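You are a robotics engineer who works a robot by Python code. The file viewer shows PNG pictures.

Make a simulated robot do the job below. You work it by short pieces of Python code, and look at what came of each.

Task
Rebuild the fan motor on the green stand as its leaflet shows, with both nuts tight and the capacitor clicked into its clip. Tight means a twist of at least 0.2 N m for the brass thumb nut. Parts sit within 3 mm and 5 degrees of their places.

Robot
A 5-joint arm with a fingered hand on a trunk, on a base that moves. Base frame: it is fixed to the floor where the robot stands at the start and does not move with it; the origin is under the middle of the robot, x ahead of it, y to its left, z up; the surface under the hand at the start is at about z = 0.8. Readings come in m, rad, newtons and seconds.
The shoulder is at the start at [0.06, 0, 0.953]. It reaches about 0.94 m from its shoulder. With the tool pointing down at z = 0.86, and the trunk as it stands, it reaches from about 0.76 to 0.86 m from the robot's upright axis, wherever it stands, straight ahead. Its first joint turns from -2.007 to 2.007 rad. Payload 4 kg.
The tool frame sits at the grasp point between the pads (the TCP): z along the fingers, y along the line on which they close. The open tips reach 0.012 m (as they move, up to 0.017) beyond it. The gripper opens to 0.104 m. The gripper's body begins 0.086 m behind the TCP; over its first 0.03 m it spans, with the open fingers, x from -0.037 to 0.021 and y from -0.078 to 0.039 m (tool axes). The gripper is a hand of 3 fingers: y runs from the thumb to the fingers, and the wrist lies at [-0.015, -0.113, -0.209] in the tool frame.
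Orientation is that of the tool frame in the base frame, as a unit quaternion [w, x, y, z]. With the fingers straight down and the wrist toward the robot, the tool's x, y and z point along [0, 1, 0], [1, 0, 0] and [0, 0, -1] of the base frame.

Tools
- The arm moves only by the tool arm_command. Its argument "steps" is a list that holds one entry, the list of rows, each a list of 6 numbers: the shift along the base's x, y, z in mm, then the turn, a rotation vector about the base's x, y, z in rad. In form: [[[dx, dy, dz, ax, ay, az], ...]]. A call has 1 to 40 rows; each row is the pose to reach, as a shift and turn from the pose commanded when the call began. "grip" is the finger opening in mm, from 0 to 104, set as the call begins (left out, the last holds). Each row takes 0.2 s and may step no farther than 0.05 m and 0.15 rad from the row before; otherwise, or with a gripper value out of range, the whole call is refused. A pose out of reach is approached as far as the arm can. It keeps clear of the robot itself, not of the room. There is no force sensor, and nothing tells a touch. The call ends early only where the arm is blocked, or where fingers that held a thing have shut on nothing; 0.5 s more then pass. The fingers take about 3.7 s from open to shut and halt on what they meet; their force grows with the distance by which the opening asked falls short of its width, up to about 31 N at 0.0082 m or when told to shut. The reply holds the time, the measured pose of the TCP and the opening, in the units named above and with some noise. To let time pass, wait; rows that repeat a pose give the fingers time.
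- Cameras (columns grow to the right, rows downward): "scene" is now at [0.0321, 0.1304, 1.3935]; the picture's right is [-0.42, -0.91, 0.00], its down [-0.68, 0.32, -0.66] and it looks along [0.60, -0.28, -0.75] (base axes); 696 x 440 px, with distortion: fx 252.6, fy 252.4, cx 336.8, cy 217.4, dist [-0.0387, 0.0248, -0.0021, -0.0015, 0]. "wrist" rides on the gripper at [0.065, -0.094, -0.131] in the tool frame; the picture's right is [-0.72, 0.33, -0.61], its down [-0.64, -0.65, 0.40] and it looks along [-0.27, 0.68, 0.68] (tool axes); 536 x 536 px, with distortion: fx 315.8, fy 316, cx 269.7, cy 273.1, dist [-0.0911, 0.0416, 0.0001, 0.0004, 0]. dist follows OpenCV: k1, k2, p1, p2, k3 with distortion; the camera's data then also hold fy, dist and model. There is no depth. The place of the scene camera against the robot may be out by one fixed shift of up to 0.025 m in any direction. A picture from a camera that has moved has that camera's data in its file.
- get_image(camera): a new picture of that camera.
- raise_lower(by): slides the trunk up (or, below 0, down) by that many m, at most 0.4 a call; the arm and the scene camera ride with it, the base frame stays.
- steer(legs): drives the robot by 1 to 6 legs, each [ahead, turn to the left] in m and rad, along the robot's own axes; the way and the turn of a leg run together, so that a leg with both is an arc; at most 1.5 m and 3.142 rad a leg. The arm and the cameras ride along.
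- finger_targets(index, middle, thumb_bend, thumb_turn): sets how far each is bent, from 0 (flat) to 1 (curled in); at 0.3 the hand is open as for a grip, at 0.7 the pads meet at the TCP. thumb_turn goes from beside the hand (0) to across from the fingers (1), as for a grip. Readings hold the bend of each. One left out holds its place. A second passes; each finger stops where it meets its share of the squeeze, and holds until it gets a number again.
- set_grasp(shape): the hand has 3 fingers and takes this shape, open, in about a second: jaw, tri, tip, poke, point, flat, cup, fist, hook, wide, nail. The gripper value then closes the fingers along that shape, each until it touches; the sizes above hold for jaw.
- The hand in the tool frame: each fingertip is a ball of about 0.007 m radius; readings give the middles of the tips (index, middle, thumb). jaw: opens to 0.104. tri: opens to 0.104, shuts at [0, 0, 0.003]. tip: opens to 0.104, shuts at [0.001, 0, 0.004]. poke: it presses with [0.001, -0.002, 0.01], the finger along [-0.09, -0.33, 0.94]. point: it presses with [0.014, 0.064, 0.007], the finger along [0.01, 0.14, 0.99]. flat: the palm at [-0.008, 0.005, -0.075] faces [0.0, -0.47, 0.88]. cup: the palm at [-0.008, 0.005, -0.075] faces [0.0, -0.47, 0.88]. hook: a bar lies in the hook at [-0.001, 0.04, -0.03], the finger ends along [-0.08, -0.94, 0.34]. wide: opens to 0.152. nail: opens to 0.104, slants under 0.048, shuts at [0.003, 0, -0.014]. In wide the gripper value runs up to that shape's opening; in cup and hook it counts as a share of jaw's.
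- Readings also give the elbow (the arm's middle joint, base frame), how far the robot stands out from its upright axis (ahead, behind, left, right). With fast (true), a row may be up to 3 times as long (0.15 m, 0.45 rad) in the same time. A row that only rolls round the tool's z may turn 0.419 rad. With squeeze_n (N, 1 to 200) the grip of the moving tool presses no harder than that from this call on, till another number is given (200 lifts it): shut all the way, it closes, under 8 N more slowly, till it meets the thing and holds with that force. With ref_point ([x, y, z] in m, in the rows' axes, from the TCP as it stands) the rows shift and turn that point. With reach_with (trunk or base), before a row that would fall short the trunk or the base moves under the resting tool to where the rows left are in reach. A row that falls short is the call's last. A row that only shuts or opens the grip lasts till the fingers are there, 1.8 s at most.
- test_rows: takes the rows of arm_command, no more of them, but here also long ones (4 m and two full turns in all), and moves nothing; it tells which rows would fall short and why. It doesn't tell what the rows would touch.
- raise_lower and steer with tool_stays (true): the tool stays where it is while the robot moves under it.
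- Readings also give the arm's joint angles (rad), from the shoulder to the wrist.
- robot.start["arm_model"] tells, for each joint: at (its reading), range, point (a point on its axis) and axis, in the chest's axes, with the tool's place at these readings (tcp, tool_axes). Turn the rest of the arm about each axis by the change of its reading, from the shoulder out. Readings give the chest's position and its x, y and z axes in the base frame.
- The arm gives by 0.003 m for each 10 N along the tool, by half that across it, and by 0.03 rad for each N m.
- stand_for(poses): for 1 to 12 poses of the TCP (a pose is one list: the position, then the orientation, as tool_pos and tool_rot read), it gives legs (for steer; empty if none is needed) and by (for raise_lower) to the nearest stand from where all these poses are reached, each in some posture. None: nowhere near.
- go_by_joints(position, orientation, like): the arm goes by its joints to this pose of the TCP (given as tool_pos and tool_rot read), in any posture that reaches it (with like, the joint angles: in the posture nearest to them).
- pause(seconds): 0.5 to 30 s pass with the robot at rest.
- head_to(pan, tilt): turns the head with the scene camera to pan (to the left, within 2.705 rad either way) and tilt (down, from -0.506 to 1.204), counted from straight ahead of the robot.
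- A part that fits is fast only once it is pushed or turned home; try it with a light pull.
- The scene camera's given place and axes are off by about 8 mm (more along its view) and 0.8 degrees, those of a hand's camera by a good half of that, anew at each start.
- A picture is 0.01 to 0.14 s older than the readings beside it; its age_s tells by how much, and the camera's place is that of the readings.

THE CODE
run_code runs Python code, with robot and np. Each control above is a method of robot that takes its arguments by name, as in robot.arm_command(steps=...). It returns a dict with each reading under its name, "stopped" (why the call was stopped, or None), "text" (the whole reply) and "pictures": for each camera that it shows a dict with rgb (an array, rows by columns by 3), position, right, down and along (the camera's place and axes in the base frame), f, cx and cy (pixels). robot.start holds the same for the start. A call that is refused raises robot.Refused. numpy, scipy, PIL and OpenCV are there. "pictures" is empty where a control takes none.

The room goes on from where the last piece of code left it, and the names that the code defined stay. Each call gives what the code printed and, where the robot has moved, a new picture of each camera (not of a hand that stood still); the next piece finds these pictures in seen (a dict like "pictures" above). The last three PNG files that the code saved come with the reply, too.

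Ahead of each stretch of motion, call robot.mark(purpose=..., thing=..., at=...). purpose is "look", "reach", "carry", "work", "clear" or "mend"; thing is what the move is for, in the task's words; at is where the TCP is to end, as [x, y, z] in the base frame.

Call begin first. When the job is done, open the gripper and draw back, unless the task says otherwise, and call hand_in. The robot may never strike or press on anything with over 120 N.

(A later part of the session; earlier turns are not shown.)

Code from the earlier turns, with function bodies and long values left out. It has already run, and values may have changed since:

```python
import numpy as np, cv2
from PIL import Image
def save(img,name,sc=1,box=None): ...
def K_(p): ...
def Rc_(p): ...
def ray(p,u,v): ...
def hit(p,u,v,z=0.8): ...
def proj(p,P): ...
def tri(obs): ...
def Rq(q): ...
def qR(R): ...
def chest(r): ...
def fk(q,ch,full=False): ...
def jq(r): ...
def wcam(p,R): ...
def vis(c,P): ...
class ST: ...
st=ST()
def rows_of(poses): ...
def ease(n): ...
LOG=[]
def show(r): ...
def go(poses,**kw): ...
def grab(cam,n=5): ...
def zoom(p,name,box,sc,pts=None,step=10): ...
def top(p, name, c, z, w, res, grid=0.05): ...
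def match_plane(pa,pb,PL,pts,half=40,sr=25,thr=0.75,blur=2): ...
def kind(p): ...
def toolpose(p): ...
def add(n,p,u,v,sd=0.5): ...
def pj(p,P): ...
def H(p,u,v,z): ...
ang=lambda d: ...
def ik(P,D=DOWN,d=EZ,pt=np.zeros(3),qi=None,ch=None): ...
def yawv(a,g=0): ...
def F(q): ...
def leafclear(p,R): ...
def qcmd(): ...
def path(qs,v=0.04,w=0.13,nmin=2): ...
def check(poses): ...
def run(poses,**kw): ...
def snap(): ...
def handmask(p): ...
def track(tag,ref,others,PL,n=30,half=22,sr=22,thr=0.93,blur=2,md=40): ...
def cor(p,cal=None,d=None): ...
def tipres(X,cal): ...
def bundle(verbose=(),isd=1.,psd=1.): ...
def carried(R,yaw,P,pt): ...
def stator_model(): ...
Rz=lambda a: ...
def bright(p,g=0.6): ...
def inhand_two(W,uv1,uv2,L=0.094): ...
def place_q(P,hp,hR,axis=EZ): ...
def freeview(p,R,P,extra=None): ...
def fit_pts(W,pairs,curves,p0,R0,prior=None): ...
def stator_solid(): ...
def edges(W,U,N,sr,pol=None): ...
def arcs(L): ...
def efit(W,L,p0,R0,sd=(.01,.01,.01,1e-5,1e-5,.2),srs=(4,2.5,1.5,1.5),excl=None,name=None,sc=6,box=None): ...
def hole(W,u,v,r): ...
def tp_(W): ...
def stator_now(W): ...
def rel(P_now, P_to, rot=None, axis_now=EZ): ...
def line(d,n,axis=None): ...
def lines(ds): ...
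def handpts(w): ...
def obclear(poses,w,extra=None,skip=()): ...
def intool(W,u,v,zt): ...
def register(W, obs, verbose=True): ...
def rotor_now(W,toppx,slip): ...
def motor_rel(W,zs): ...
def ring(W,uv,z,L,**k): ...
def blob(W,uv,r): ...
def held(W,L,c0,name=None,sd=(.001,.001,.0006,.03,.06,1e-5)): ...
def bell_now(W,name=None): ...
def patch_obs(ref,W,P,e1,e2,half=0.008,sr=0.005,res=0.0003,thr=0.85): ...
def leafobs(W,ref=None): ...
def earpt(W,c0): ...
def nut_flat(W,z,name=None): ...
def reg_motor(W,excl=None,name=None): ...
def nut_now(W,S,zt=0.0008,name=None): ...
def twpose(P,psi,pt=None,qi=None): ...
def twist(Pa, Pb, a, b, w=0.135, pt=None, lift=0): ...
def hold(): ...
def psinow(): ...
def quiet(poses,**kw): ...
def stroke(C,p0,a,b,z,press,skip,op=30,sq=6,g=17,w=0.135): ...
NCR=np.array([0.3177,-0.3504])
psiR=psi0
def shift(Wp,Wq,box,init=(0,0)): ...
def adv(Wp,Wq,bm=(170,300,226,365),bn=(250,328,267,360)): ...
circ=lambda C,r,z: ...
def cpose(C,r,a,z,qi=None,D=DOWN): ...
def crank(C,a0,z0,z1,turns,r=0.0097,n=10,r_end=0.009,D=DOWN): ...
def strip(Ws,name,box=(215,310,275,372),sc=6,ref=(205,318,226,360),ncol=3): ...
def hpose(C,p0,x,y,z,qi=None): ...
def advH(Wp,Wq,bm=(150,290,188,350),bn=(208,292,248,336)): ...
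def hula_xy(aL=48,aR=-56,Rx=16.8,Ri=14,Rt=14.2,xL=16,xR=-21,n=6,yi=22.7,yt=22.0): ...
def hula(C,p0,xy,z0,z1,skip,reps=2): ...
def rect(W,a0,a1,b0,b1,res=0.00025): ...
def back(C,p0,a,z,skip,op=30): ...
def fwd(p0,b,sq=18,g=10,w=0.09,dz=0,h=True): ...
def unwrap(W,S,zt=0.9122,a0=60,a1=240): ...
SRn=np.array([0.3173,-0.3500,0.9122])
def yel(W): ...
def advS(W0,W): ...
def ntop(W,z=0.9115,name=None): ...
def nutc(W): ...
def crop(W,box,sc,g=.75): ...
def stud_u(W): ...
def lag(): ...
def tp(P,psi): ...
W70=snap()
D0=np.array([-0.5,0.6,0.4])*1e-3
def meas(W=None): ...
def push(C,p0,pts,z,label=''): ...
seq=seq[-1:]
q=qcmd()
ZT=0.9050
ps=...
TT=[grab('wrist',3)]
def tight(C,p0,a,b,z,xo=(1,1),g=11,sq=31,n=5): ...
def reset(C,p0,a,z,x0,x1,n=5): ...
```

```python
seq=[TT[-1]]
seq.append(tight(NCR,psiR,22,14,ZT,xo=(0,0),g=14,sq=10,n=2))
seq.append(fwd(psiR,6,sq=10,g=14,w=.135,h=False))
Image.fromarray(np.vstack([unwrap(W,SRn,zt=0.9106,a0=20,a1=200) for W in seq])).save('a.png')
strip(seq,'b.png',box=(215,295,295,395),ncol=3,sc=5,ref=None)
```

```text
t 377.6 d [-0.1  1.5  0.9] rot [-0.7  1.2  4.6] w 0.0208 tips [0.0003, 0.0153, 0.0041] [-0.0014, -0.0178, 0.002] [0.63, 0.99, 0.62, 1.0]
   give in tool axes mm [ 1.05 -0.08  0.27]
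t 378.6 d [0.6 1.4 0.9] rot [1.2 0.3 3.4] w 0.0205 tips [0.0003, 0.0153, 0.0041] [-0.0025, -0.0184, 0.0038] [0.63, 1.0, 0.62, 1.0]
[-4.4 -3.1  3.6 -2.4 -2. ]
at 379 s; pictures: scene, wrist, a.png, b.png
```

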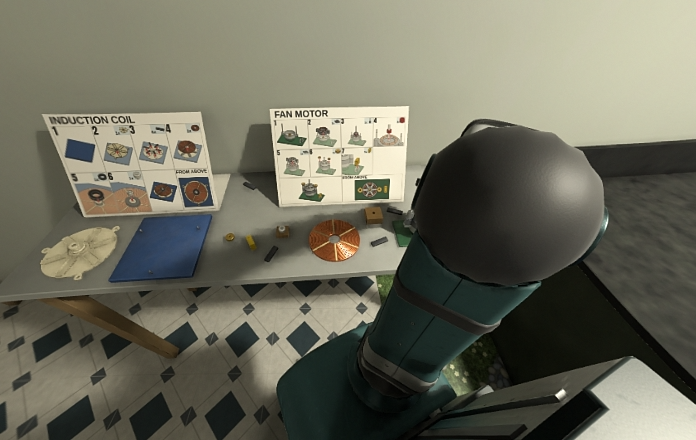

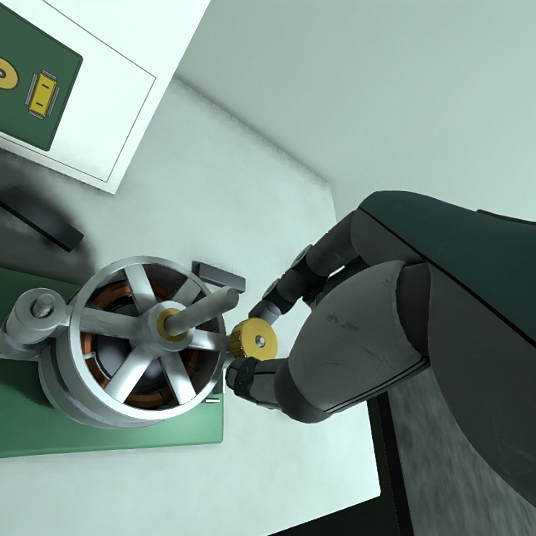

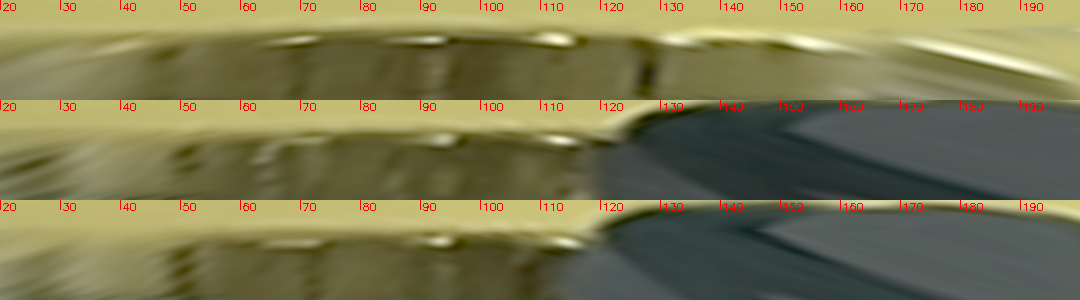

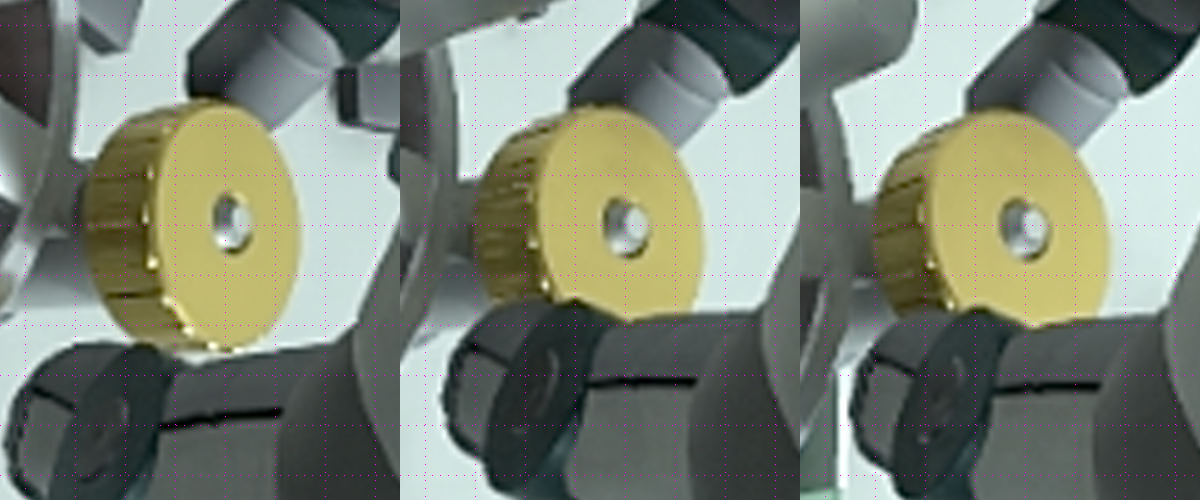

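```python
robot.mark(purpose='work',thing='brass thumb nut',at=list(map(float,st.p)))
def ft(**k):
    r=robot.finger_targets(**k);st.r=r;LOG.append(r);W=grab('wrist',3);dd=(meas(W)-st.p-D0)@st.R*1e3
    print('t',r['t'],r['stopped'],'tips',r['fingertips'],'bend',r['bend'],'give',np.round(dd.mean(0),2));return W
Wt=ft(index=0.57,thumb_bend=0.57,thumb_turn=0.88)
zoom(Wt,'b.png',(180,290,305,415),8)
```

```text
t 379.9 None tips [[-0.0005, 0.025, 0.0039], [-0.0092, -0.002, -0.0579], [0.0077, -0.0247, 0.003]] bend [0.56, 1.0, 0.56, 0.96] give [ 0.67 -1.12  0.66]
at 380 s; pictures: scene, wrist, b.png
```

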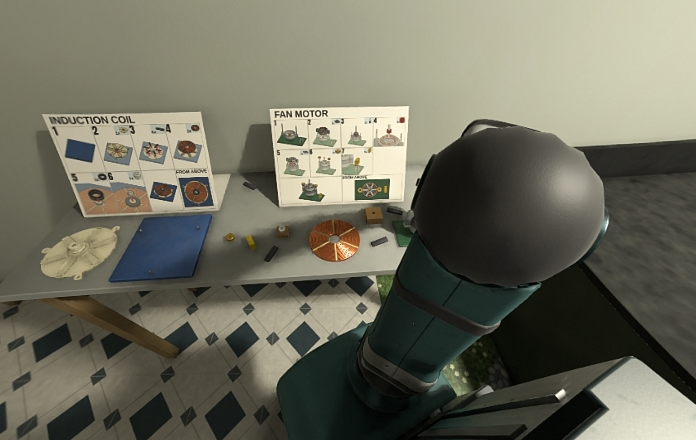

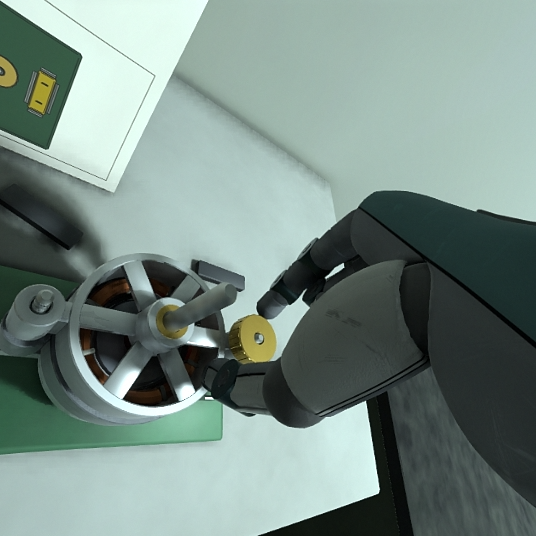

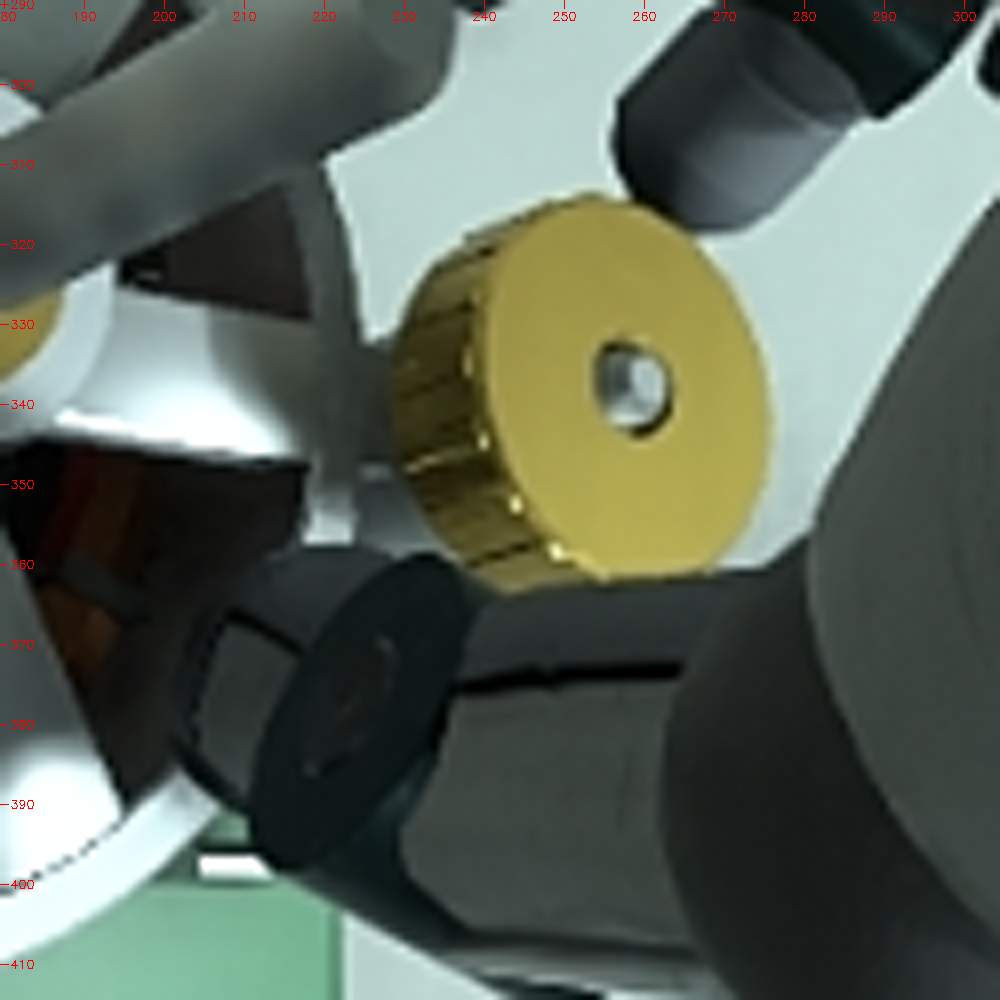

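```python
st.p=st.p+st.R@np.array([0,-0.0008,0.0006])
q=qcmd();ps=[hpose(NCR,psiR+3,-3,0,0.9051,q),hpose(NCR,psiR,-6.3,0,0.9052,q)]
robot.mark(purpose='work',thing='brass thumb nut',at=list(map(float,ps[-1][0])));quiet(ps,squeeze_n=31)
seq=[ft(index=0.59,thumb_bend=0.59,thumb_turn=0.79)]
seq.append(ft(index=0.68,thumb_bend=0.68))
Image.fromarray(np.vstack([unwrap(W,SRn,zt=0.9106,a0=20,a1=200) for W in [W70]+seq])).save('a.png')
strip(seq,'b.png',box=(190,290,290,400),ncol=2,sc=6,ref=None)
```

```text
t 380.8 d [0.3 1.9 0.8] rot [-0.7 -0.5 -0.1] w 0.0405 tips [0.0042, 0.0249, 0.0036] [0.0171, -0.0293, 0.0029] [0.56, 1.0, 0.55, 0.91]
t 382.1 None tips [[0.0061, 0.0208, 0.004], [-0.0092, -0.002, -0.0579], [0.028, -0.024, 0.0012]] bend [0.59, 1.0, 0.58, 0.83] give [ 0.56 -0.07 -0.59]
t 383.1 None tips [[0.0078, 0.0134, 0.0058], [-0.0092, -0.002, -0.0579], [0.0257, -0.0106, 0.0017]] bend [0.62, 1.0, 0.69, 0.84] give [-0.04  3.37 -1.69]
at 383 s; pictures: scene, wrist, a.png, b.png
```

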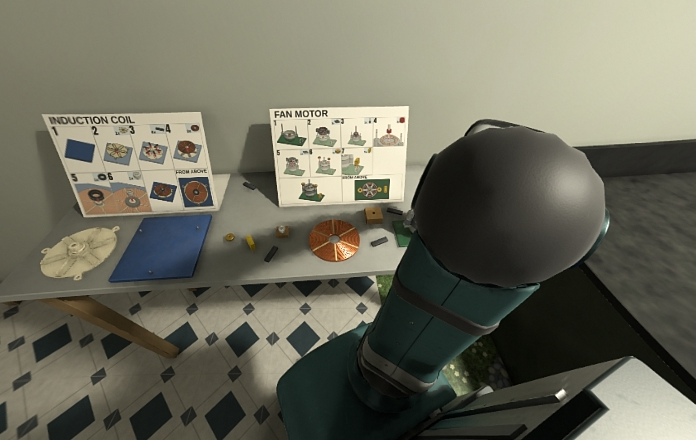

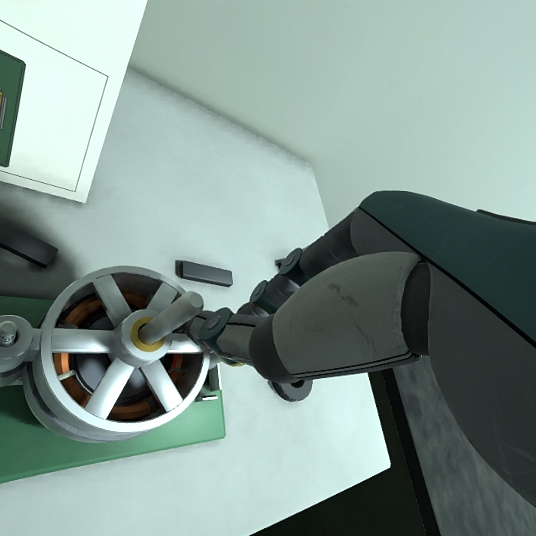

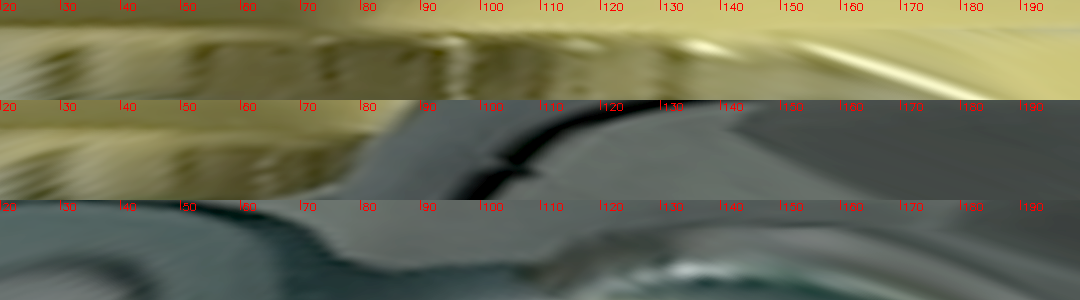

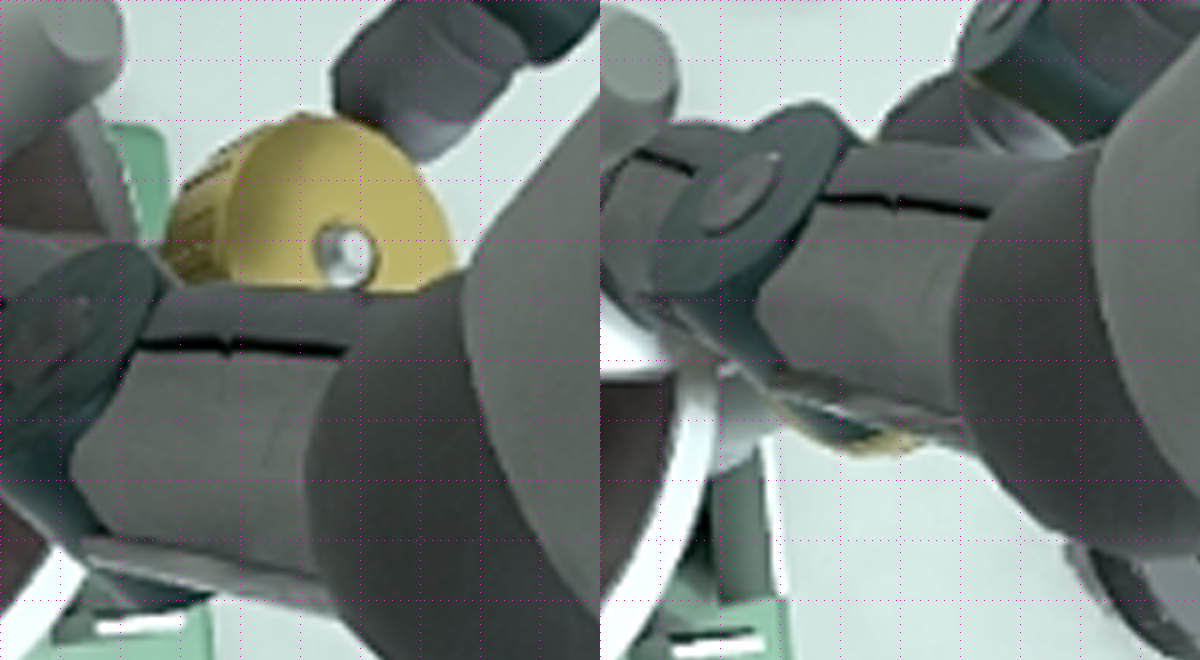

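```python
robot.mark(purpose='mend',thing='brass thumb nut',at=list(map(float,hpose(NCR,psiR,-12,0,0.9052)[0])))
Wt=ft(index=0.59,thumb_bend=0.59,thumb_turn=0.86)
q=qcmd();ps=[hpose(NCR,psiR,-9,0,0.9052,q),hpose(NCR,psiR,-12,0,0.9052,q)];quiet(ps);Wt=grab('wrist',3);print(np.round(((meas(Wt)-st.p-D0)@st.R*1e3).mean(0),2))
zoom(Wt,'b.png',(170,280,295,405),8)
```

```text
t 384.3 None tips [[0.006, 0.0216, 0.005], [-0.0092, -0.002, -0.0579], [0.0178, -0.0255, 0.0025]] bend [0.59, 1.0, 0.58, 0.9] give [ 0.04  0.03 -1.28]
t 385.1 d [0.3 0.8 1. ] rot [1.6 1.4 1.8] w 0.0323 tips [0.0051, 0.0208, 0.004] [0.0178, -0.0255, 0.0025] [0.59, 1.0, 0.59, 0.9]
[ 0.51  0.3  -0.29]
at 385 s; pictures: scene, wrist, b.png
```

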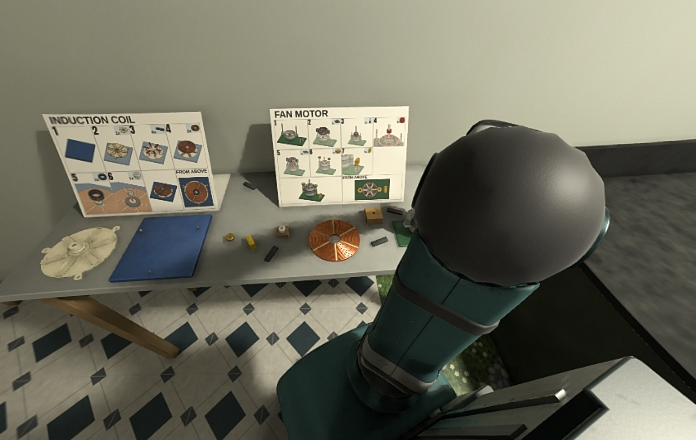

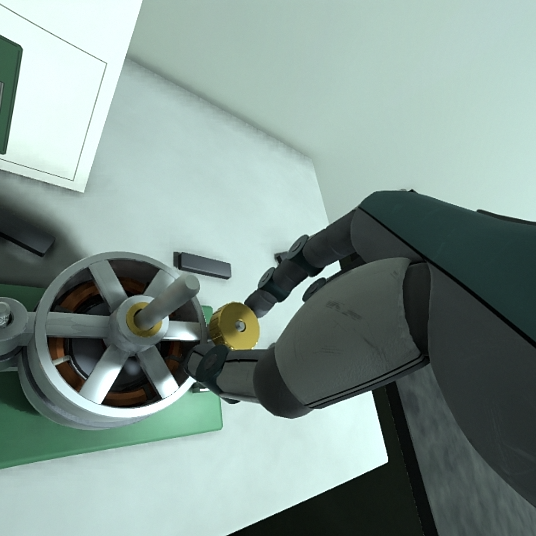

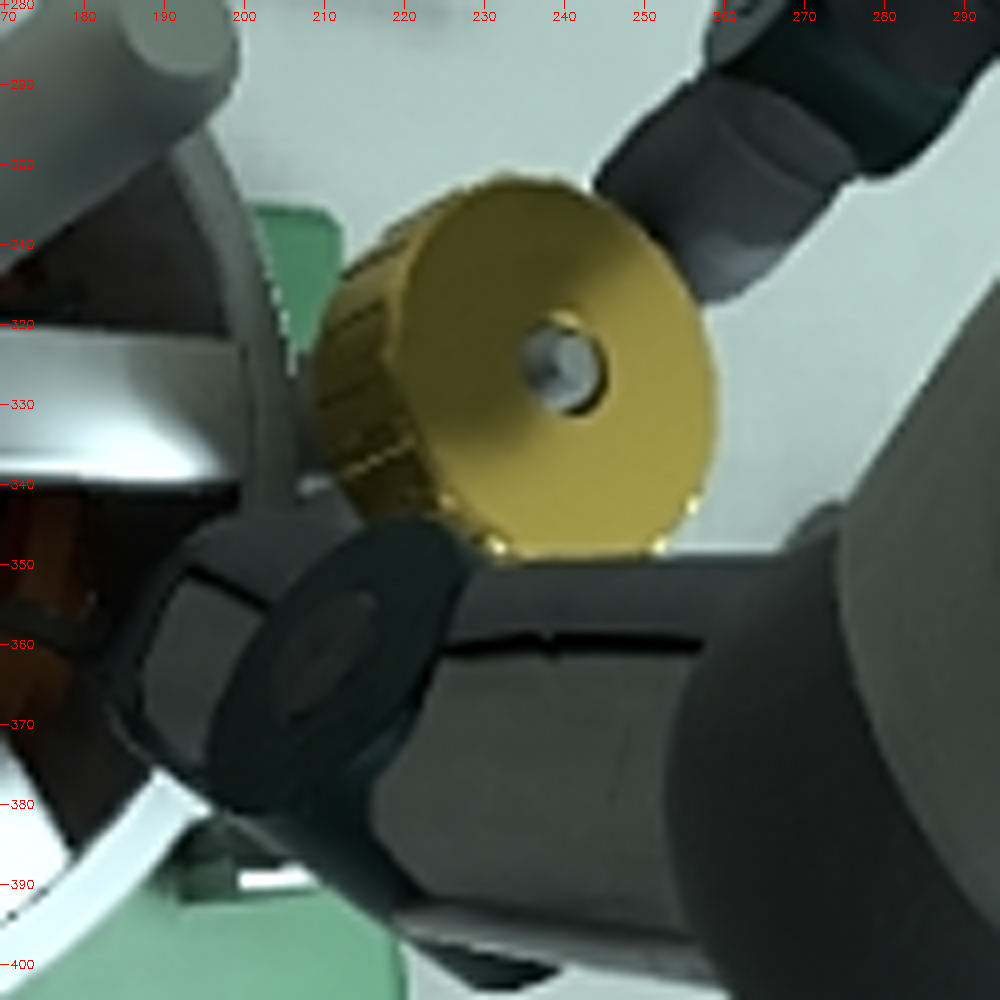

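```python
robot.mark(purpose='work',thing='brass thumb nut',at=list(map(float,st.p)))
seq=[Wt,ft(index=0.68,thumb_bend=0.69,thumb_turn=0.845)]
Image.fromarray(np.vstack([unwrap(W,SRn,zt=0.9106,a0=0,a1=180) for W in [W70]+seq])).save('a.png')
strip(seq,'b.png',box=(180,285,280,395),ncol=2,sc=6,ref=None)
```

```text
t 386.2 None tips [[0.0065, 0.0149, 0.0063], [-0.0092, -0.002, -0.0579], [0.0247, -0.0115, 0.0021]] bend [0.61, 1.0, 0.71, 0.88] give [ 1.56  0.22 -0.39]
at 386 s; pictures: scene, wrist, a.png, b.png
```

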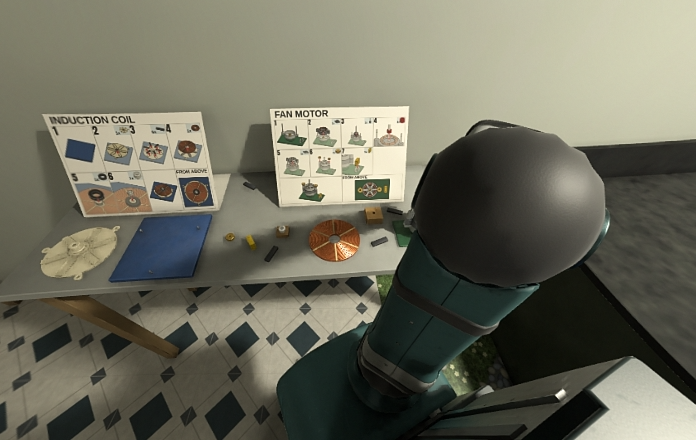

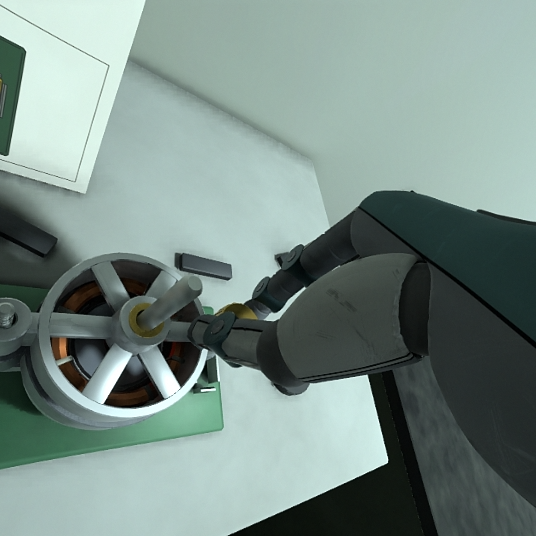

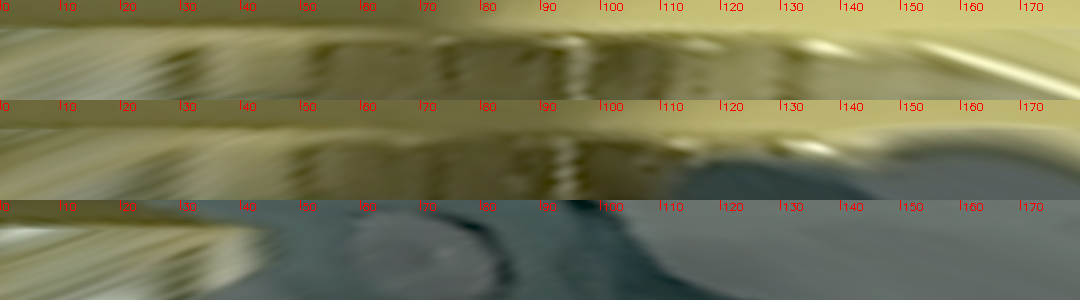

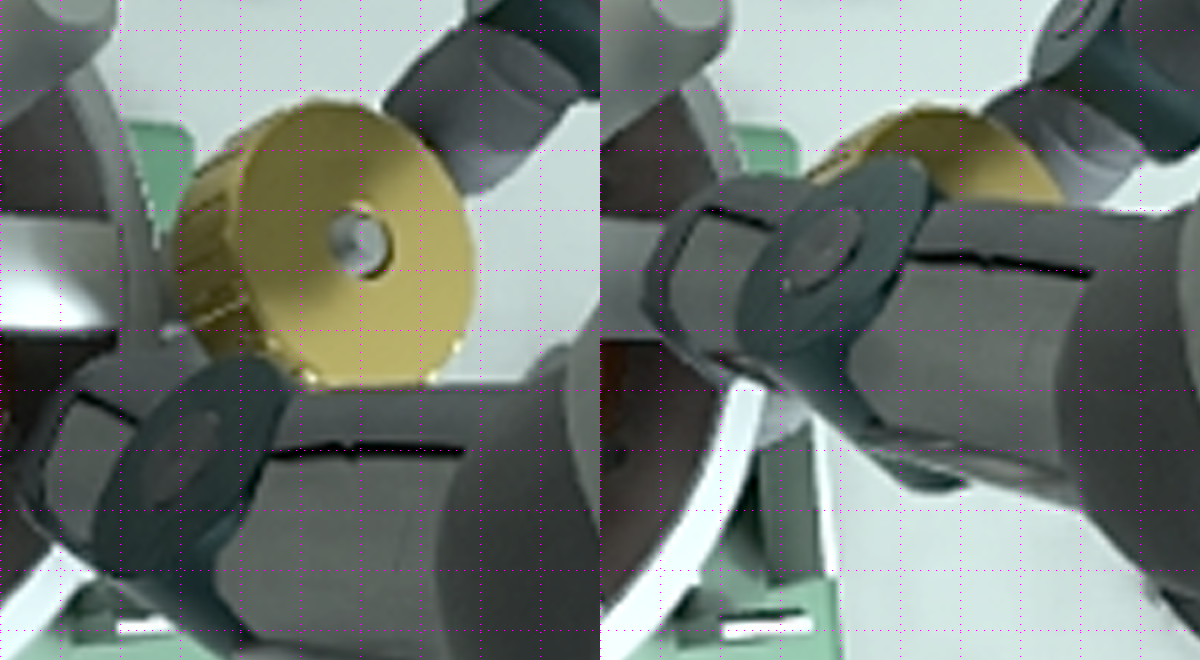

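```python
def ps_(s):
    r=robot.pause(seconds=s);st.r=r;LOG.append(r);W=grab('wrist',3);dd=(meas(W)-st.p-D0)@st.R*1e3
    print('t',r['t'],'tips',r['fingertips'][0],r['fingertips'][2],'bend',r['bend'],'give',np.round(dd.mean(0),2));return W
seq.append(ps_(0.5));seq.append(ps_(1.0))
strip(seq[1:],'b.png',box=(180,285,280,395),ncol=3,sc=4,ref=None)
for W in seq[2:]: print('motor',shift(seq[1],W,(120,270,185,380)),'thumb',shift(seq[1],W,(192,315,235,345)),'index',shift(seq[1],W,(252,285,280,315)))
```

```text
t 386.7 tips [0.0067, 0.0135, 0.0056] [0.0265, 0.0008, -0.0022] bend [0.63, 1.0, 0.73, 0.86] give [ 0.95  1.96 -0.34]
t 387.7 tips [0.0052, 0.0125, 0.0053] [0.0191, -0.0204, 0.0042] bend [0.65, 1.0, 0.66, 0.9] give [-1.9   2.18 -0.68]
motor [-2.8787  3.8861] thumb [  8.3136 -14.    ] index [ 2.7028 -3.3995]
motor [-9.0172  1.31  ] thumb [-3.6783 -0.4226] index [0.0774 4.2272]
at 388 s; pictures: scene, wrist, b.png
```

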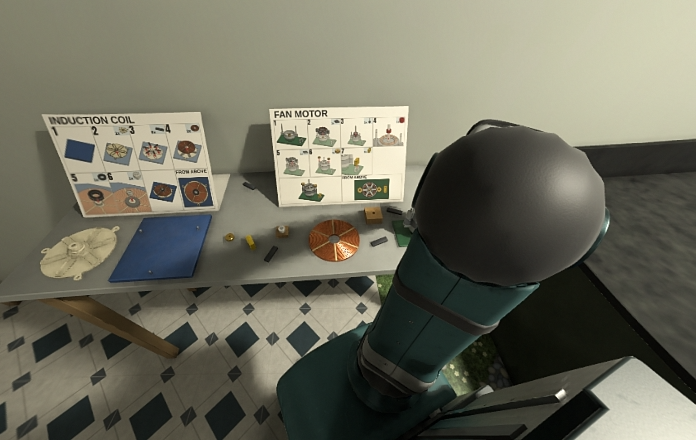

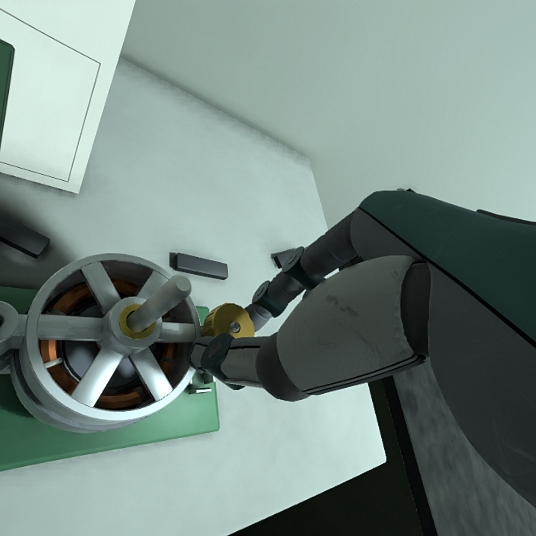

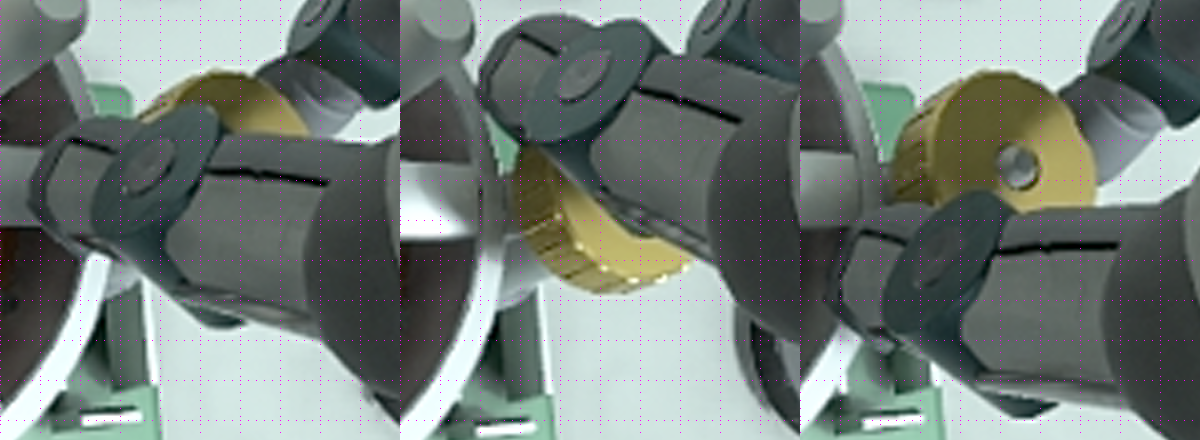

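```python
Image.fromarray(np.vstack([unwrap(W,SRn,zt=0.9106,a0=0,a1=180) for W in [W70,TT[0],TT[2]]+seq])).save('a.png')
strip([seq[0],seq[2],seq[3]],'b.png',box=(200,295,265,365),ncol=3,sc=6,ref=None)
```

```text
at 388 s; pictures: a.png, b.png
```

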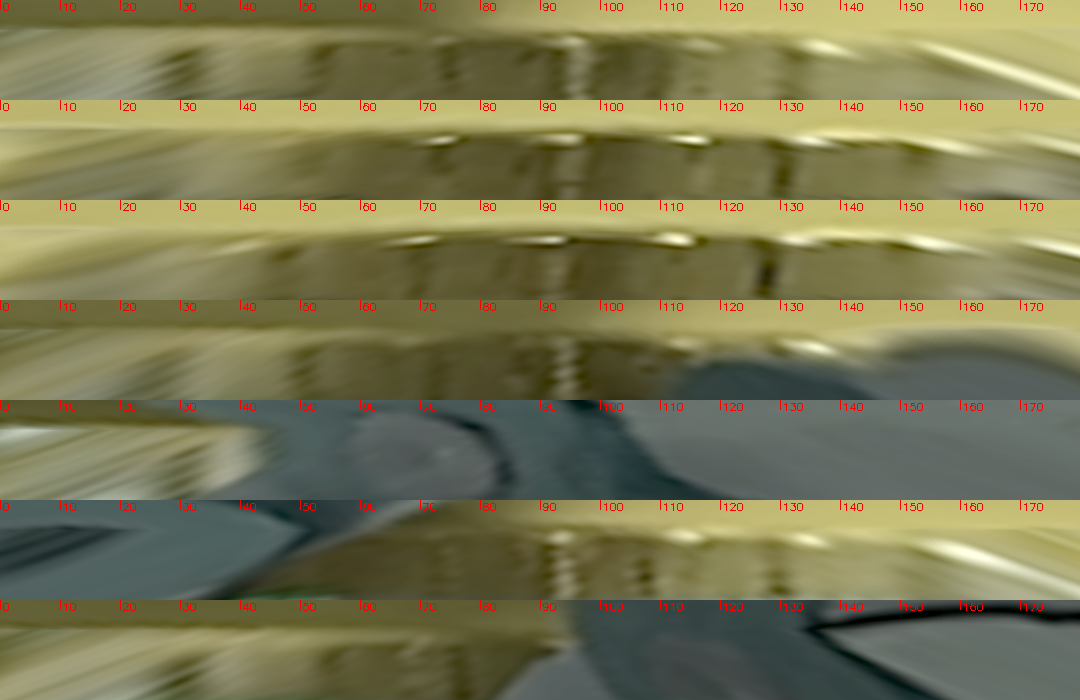

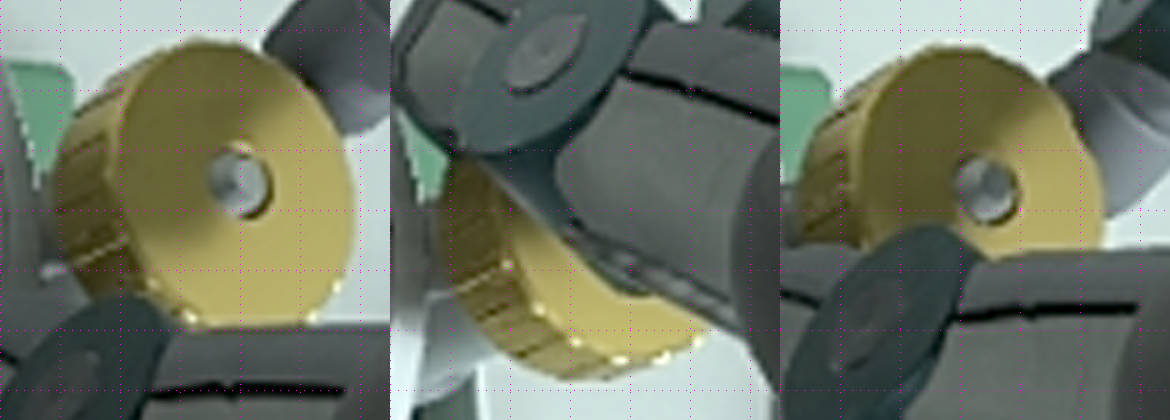

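```python
q=qcmd();ZF=0.9054
ps=hold()+[hpose(NCR,psiR,x,0,ZF,q) for x in(-10,-6,-2,0,0,0)]
robot.mark(purpose='work',thing='brass thumb nut',at=list(map(float,ps[-1][0])));quiet(ps,grip=34,squeeze_n=31);FL=[grab('wrist',3)];print(st.r['shape'],st.r['fingertips'])
zoom(FL[0],'b.png',(200,290,305,395),10)
```

```text
t 389.9 d [-0.7  0.6 -0.3] rot [-1.6  4.4  1.8] w 0.0352 tips [0.0001, 0.024, 0.0033] [0.0002, -0.0252, 0.0023] [0.56, 0.93, 0.57, 1.0]
tip [[0.0001, 0.024, 0.0033], [-0.0084, -0.0038, -0.0484], [0.0002, -0.0252, 0.0023]]
at 390 s; pictures: scene, wrist, b.png
```

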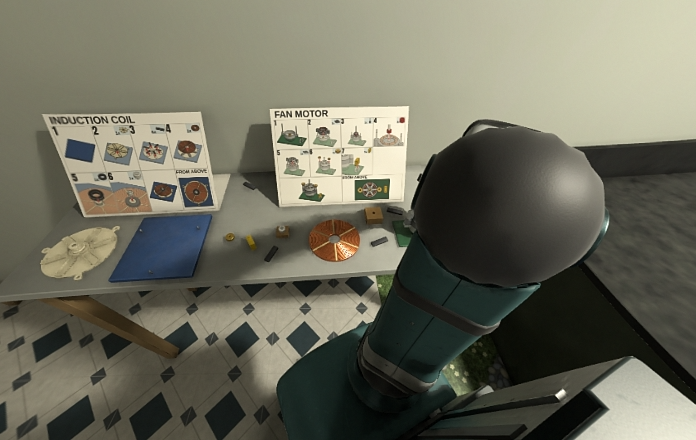

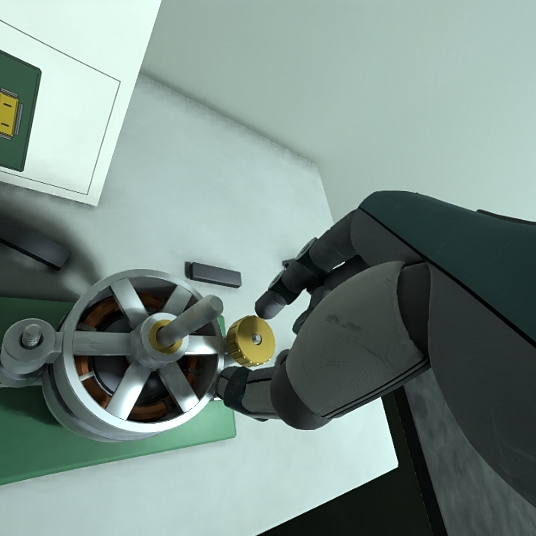

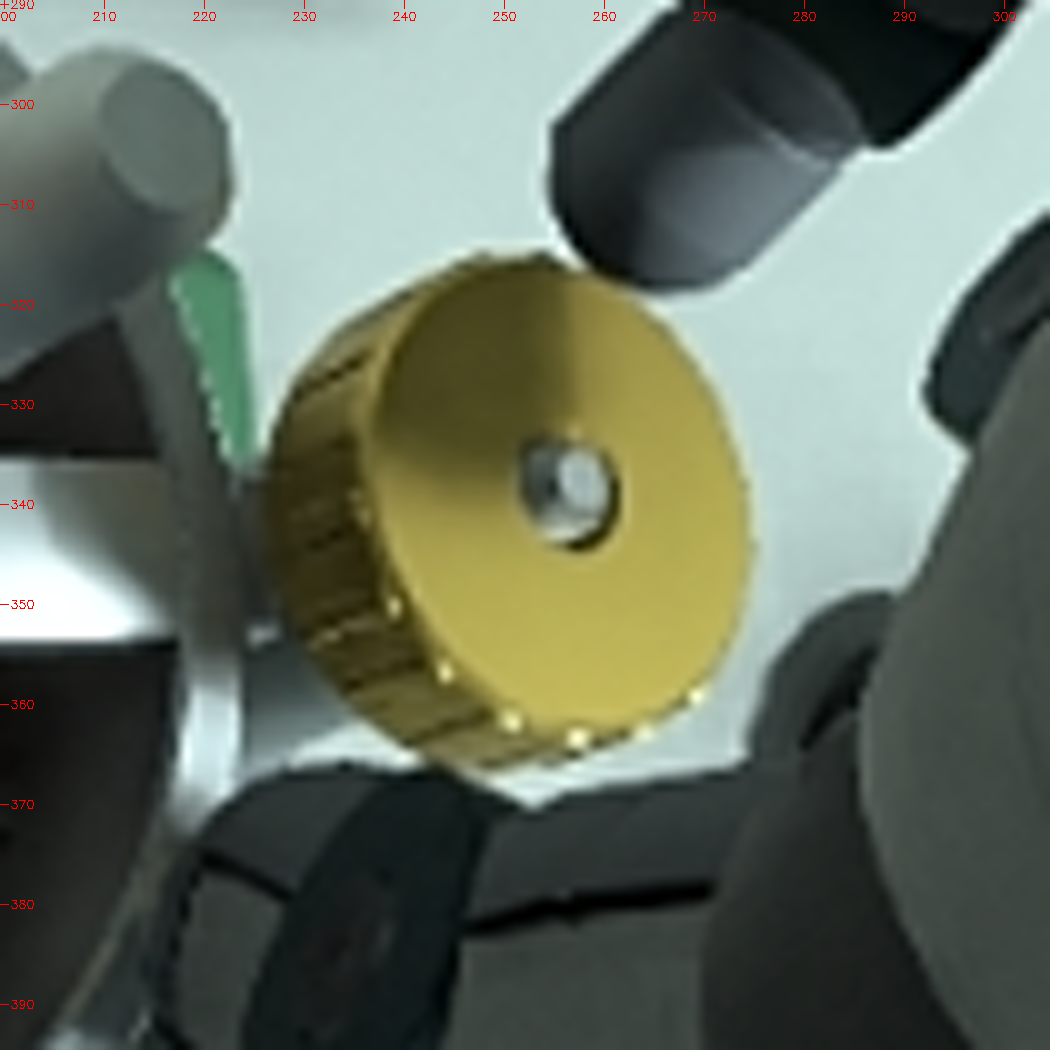

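```python
def flick(C,p0,z,x0=1.5,y0=-17,wait=8):
    q=qcmd();pts=[(x0*.5,-6),(x0,-11),(x0,-15)]+[(x0,y0)]*wait+[(-9,y0),(-20,y0),(-27,y0+4),(-25,-4),(-17,1),(-8,1),(-2,0),(0,0)]
    ps=[hpose(C,p0,x,y,z,q) for x,y in pts];robot.mark(purpose='work',thing='brass thumb nut',at=list(map(float,ps[-1][0])));quiet(ps);return grab('wrist',3)
FL.append(flick(NCR,psiR,ZF))
Image.fromarray(np.vstack([unwrap(W,SRn,zt=0.9106,a0=0,a1=180) for W in [W70]+FL])).save('a.png')
strip(FL,'b.png',box=(215,305,285,375),ncol=2,sc=8,ref=(226,315,276,366))
```

```text
t 393.9 d [-2.7 -0.4 -0.6] rot [-2.8  2.8  3.7] w 0.0325 tips [0.0001, 0.024, 0.0033] [0.0002, -0.0252, 0.0023] [0.57, 0.93, 0.58, 1.0]
at 394 s; pictures: scene, wrist, a.png, b.png
```

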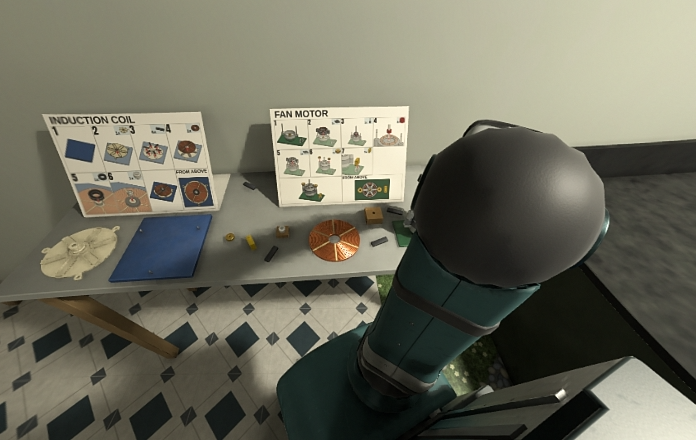

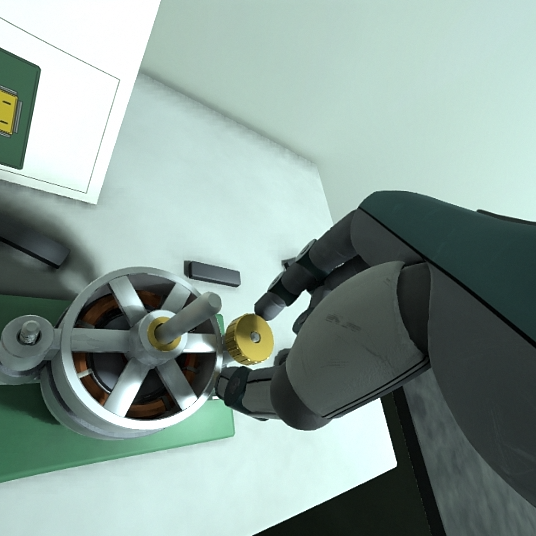

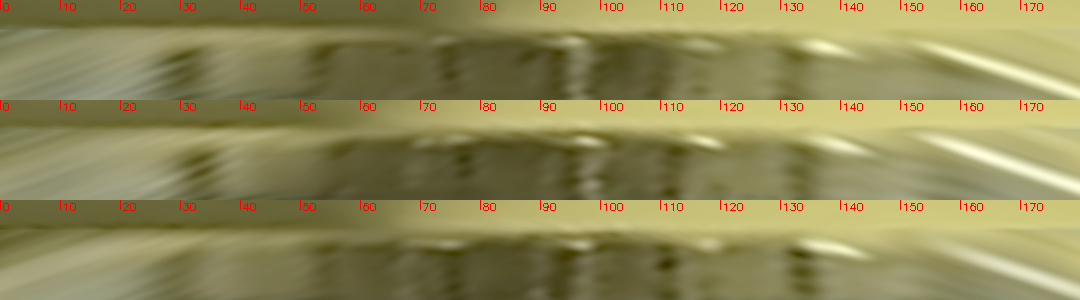

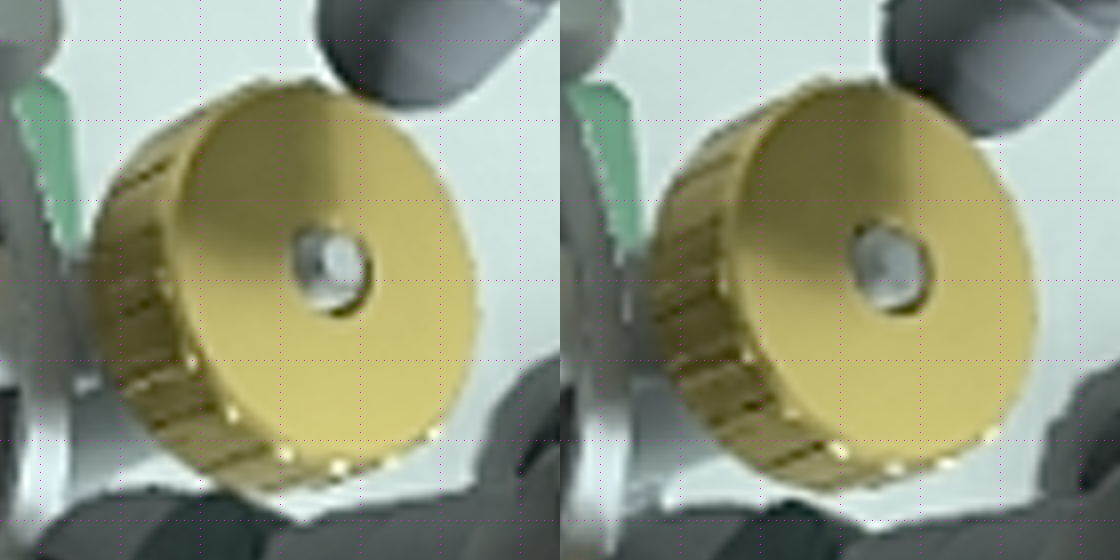

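```python
def snug(C,p0,z,a=20,b=-12,sq=20,g=12,xe=-3,aend=0):
    q=qcmd();c=psinow()-p0
    n=int(np.ceil(abs(a-c)/5.5))
    if n: 
        ps=[hpose(C,p0+c+(a-c)*s,0,0,z,q) for s in np.arange(1,n+1)/n];robot.mark(purpose='work',thing='brass thumb nut',at=list(map(float,ps[-1][0])));quiet(ps,grip=28)
    ps=hold()*3+[hpose(C,p0+a+(b-a)*s,xe*s,0,z,q) for s in(.5,1)]
    robot.mark(purpose='work',thing='brass thumb nut',at=list(map(float,ps[-1][0])));quiet(ps,grip=g,squeeze_n=sq,fast=True);W=grab('wrist',3);print('give',np.round(((meas(W)-st.p-D0)@st.R*1e3).mean(0),2))
    n=max(2,int(np.ceil(abs(b-aend)/5.5)));quiet(hold()+[hpose(C,p0+b+(aend-b)*s,xe*(1-s),0,z,q) for s in np.arange(1,n+1)/n],grip=32);return W,grab('wrist',3)
Wg,W=snug(NCR,psiR,0.9052);FL.append(W)
Image.fromarray(np.vstack([unwrap(W,SRn,zt=0.9106,a0=0,a1=180) for W in [W70]+FL+[Wg]])).save('a.png')
strip(FL[-2:],'b.png',box=(215,305,285,375),ncol=2,sc=8,ref=(226,315,276,360));zoom(Wg,'c.png',(200,290,305,395),8)
```

```text
t 395.2 d [-0.5  0.5  0.6] rot [-0.6 -0.8 -0.2] w 0.0256 tips [0.0, 0.018, 0.0038] [0.0009, -0.0188, 0.0031] [0.61, 0.98, 0.61, 1.0]
t 397.1 d [-1.4 -0.  -0.1] rot [ 3.8 -1.3 -4.3] w 0.0208 tips [0.0015, 0.0156, 0.0026] [-0.0018, -0.0162, 0.0014] [0.64, 1.0, 0.62, 1.0]
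give [-0.32  0.38  0.24]
t 399.0 d [-0.2 -0.2  1. ] rot [-1.4  5.3  5.6] w 0.0291 tips [-0.0005, 0.0228, 0.0041] [-0.0003, -0.0237, 0.0028] [0.57, 0.93, 0.59, 1.0]
at 399 s; pictures: scene, wrist, a.png, b.png, c.png
```

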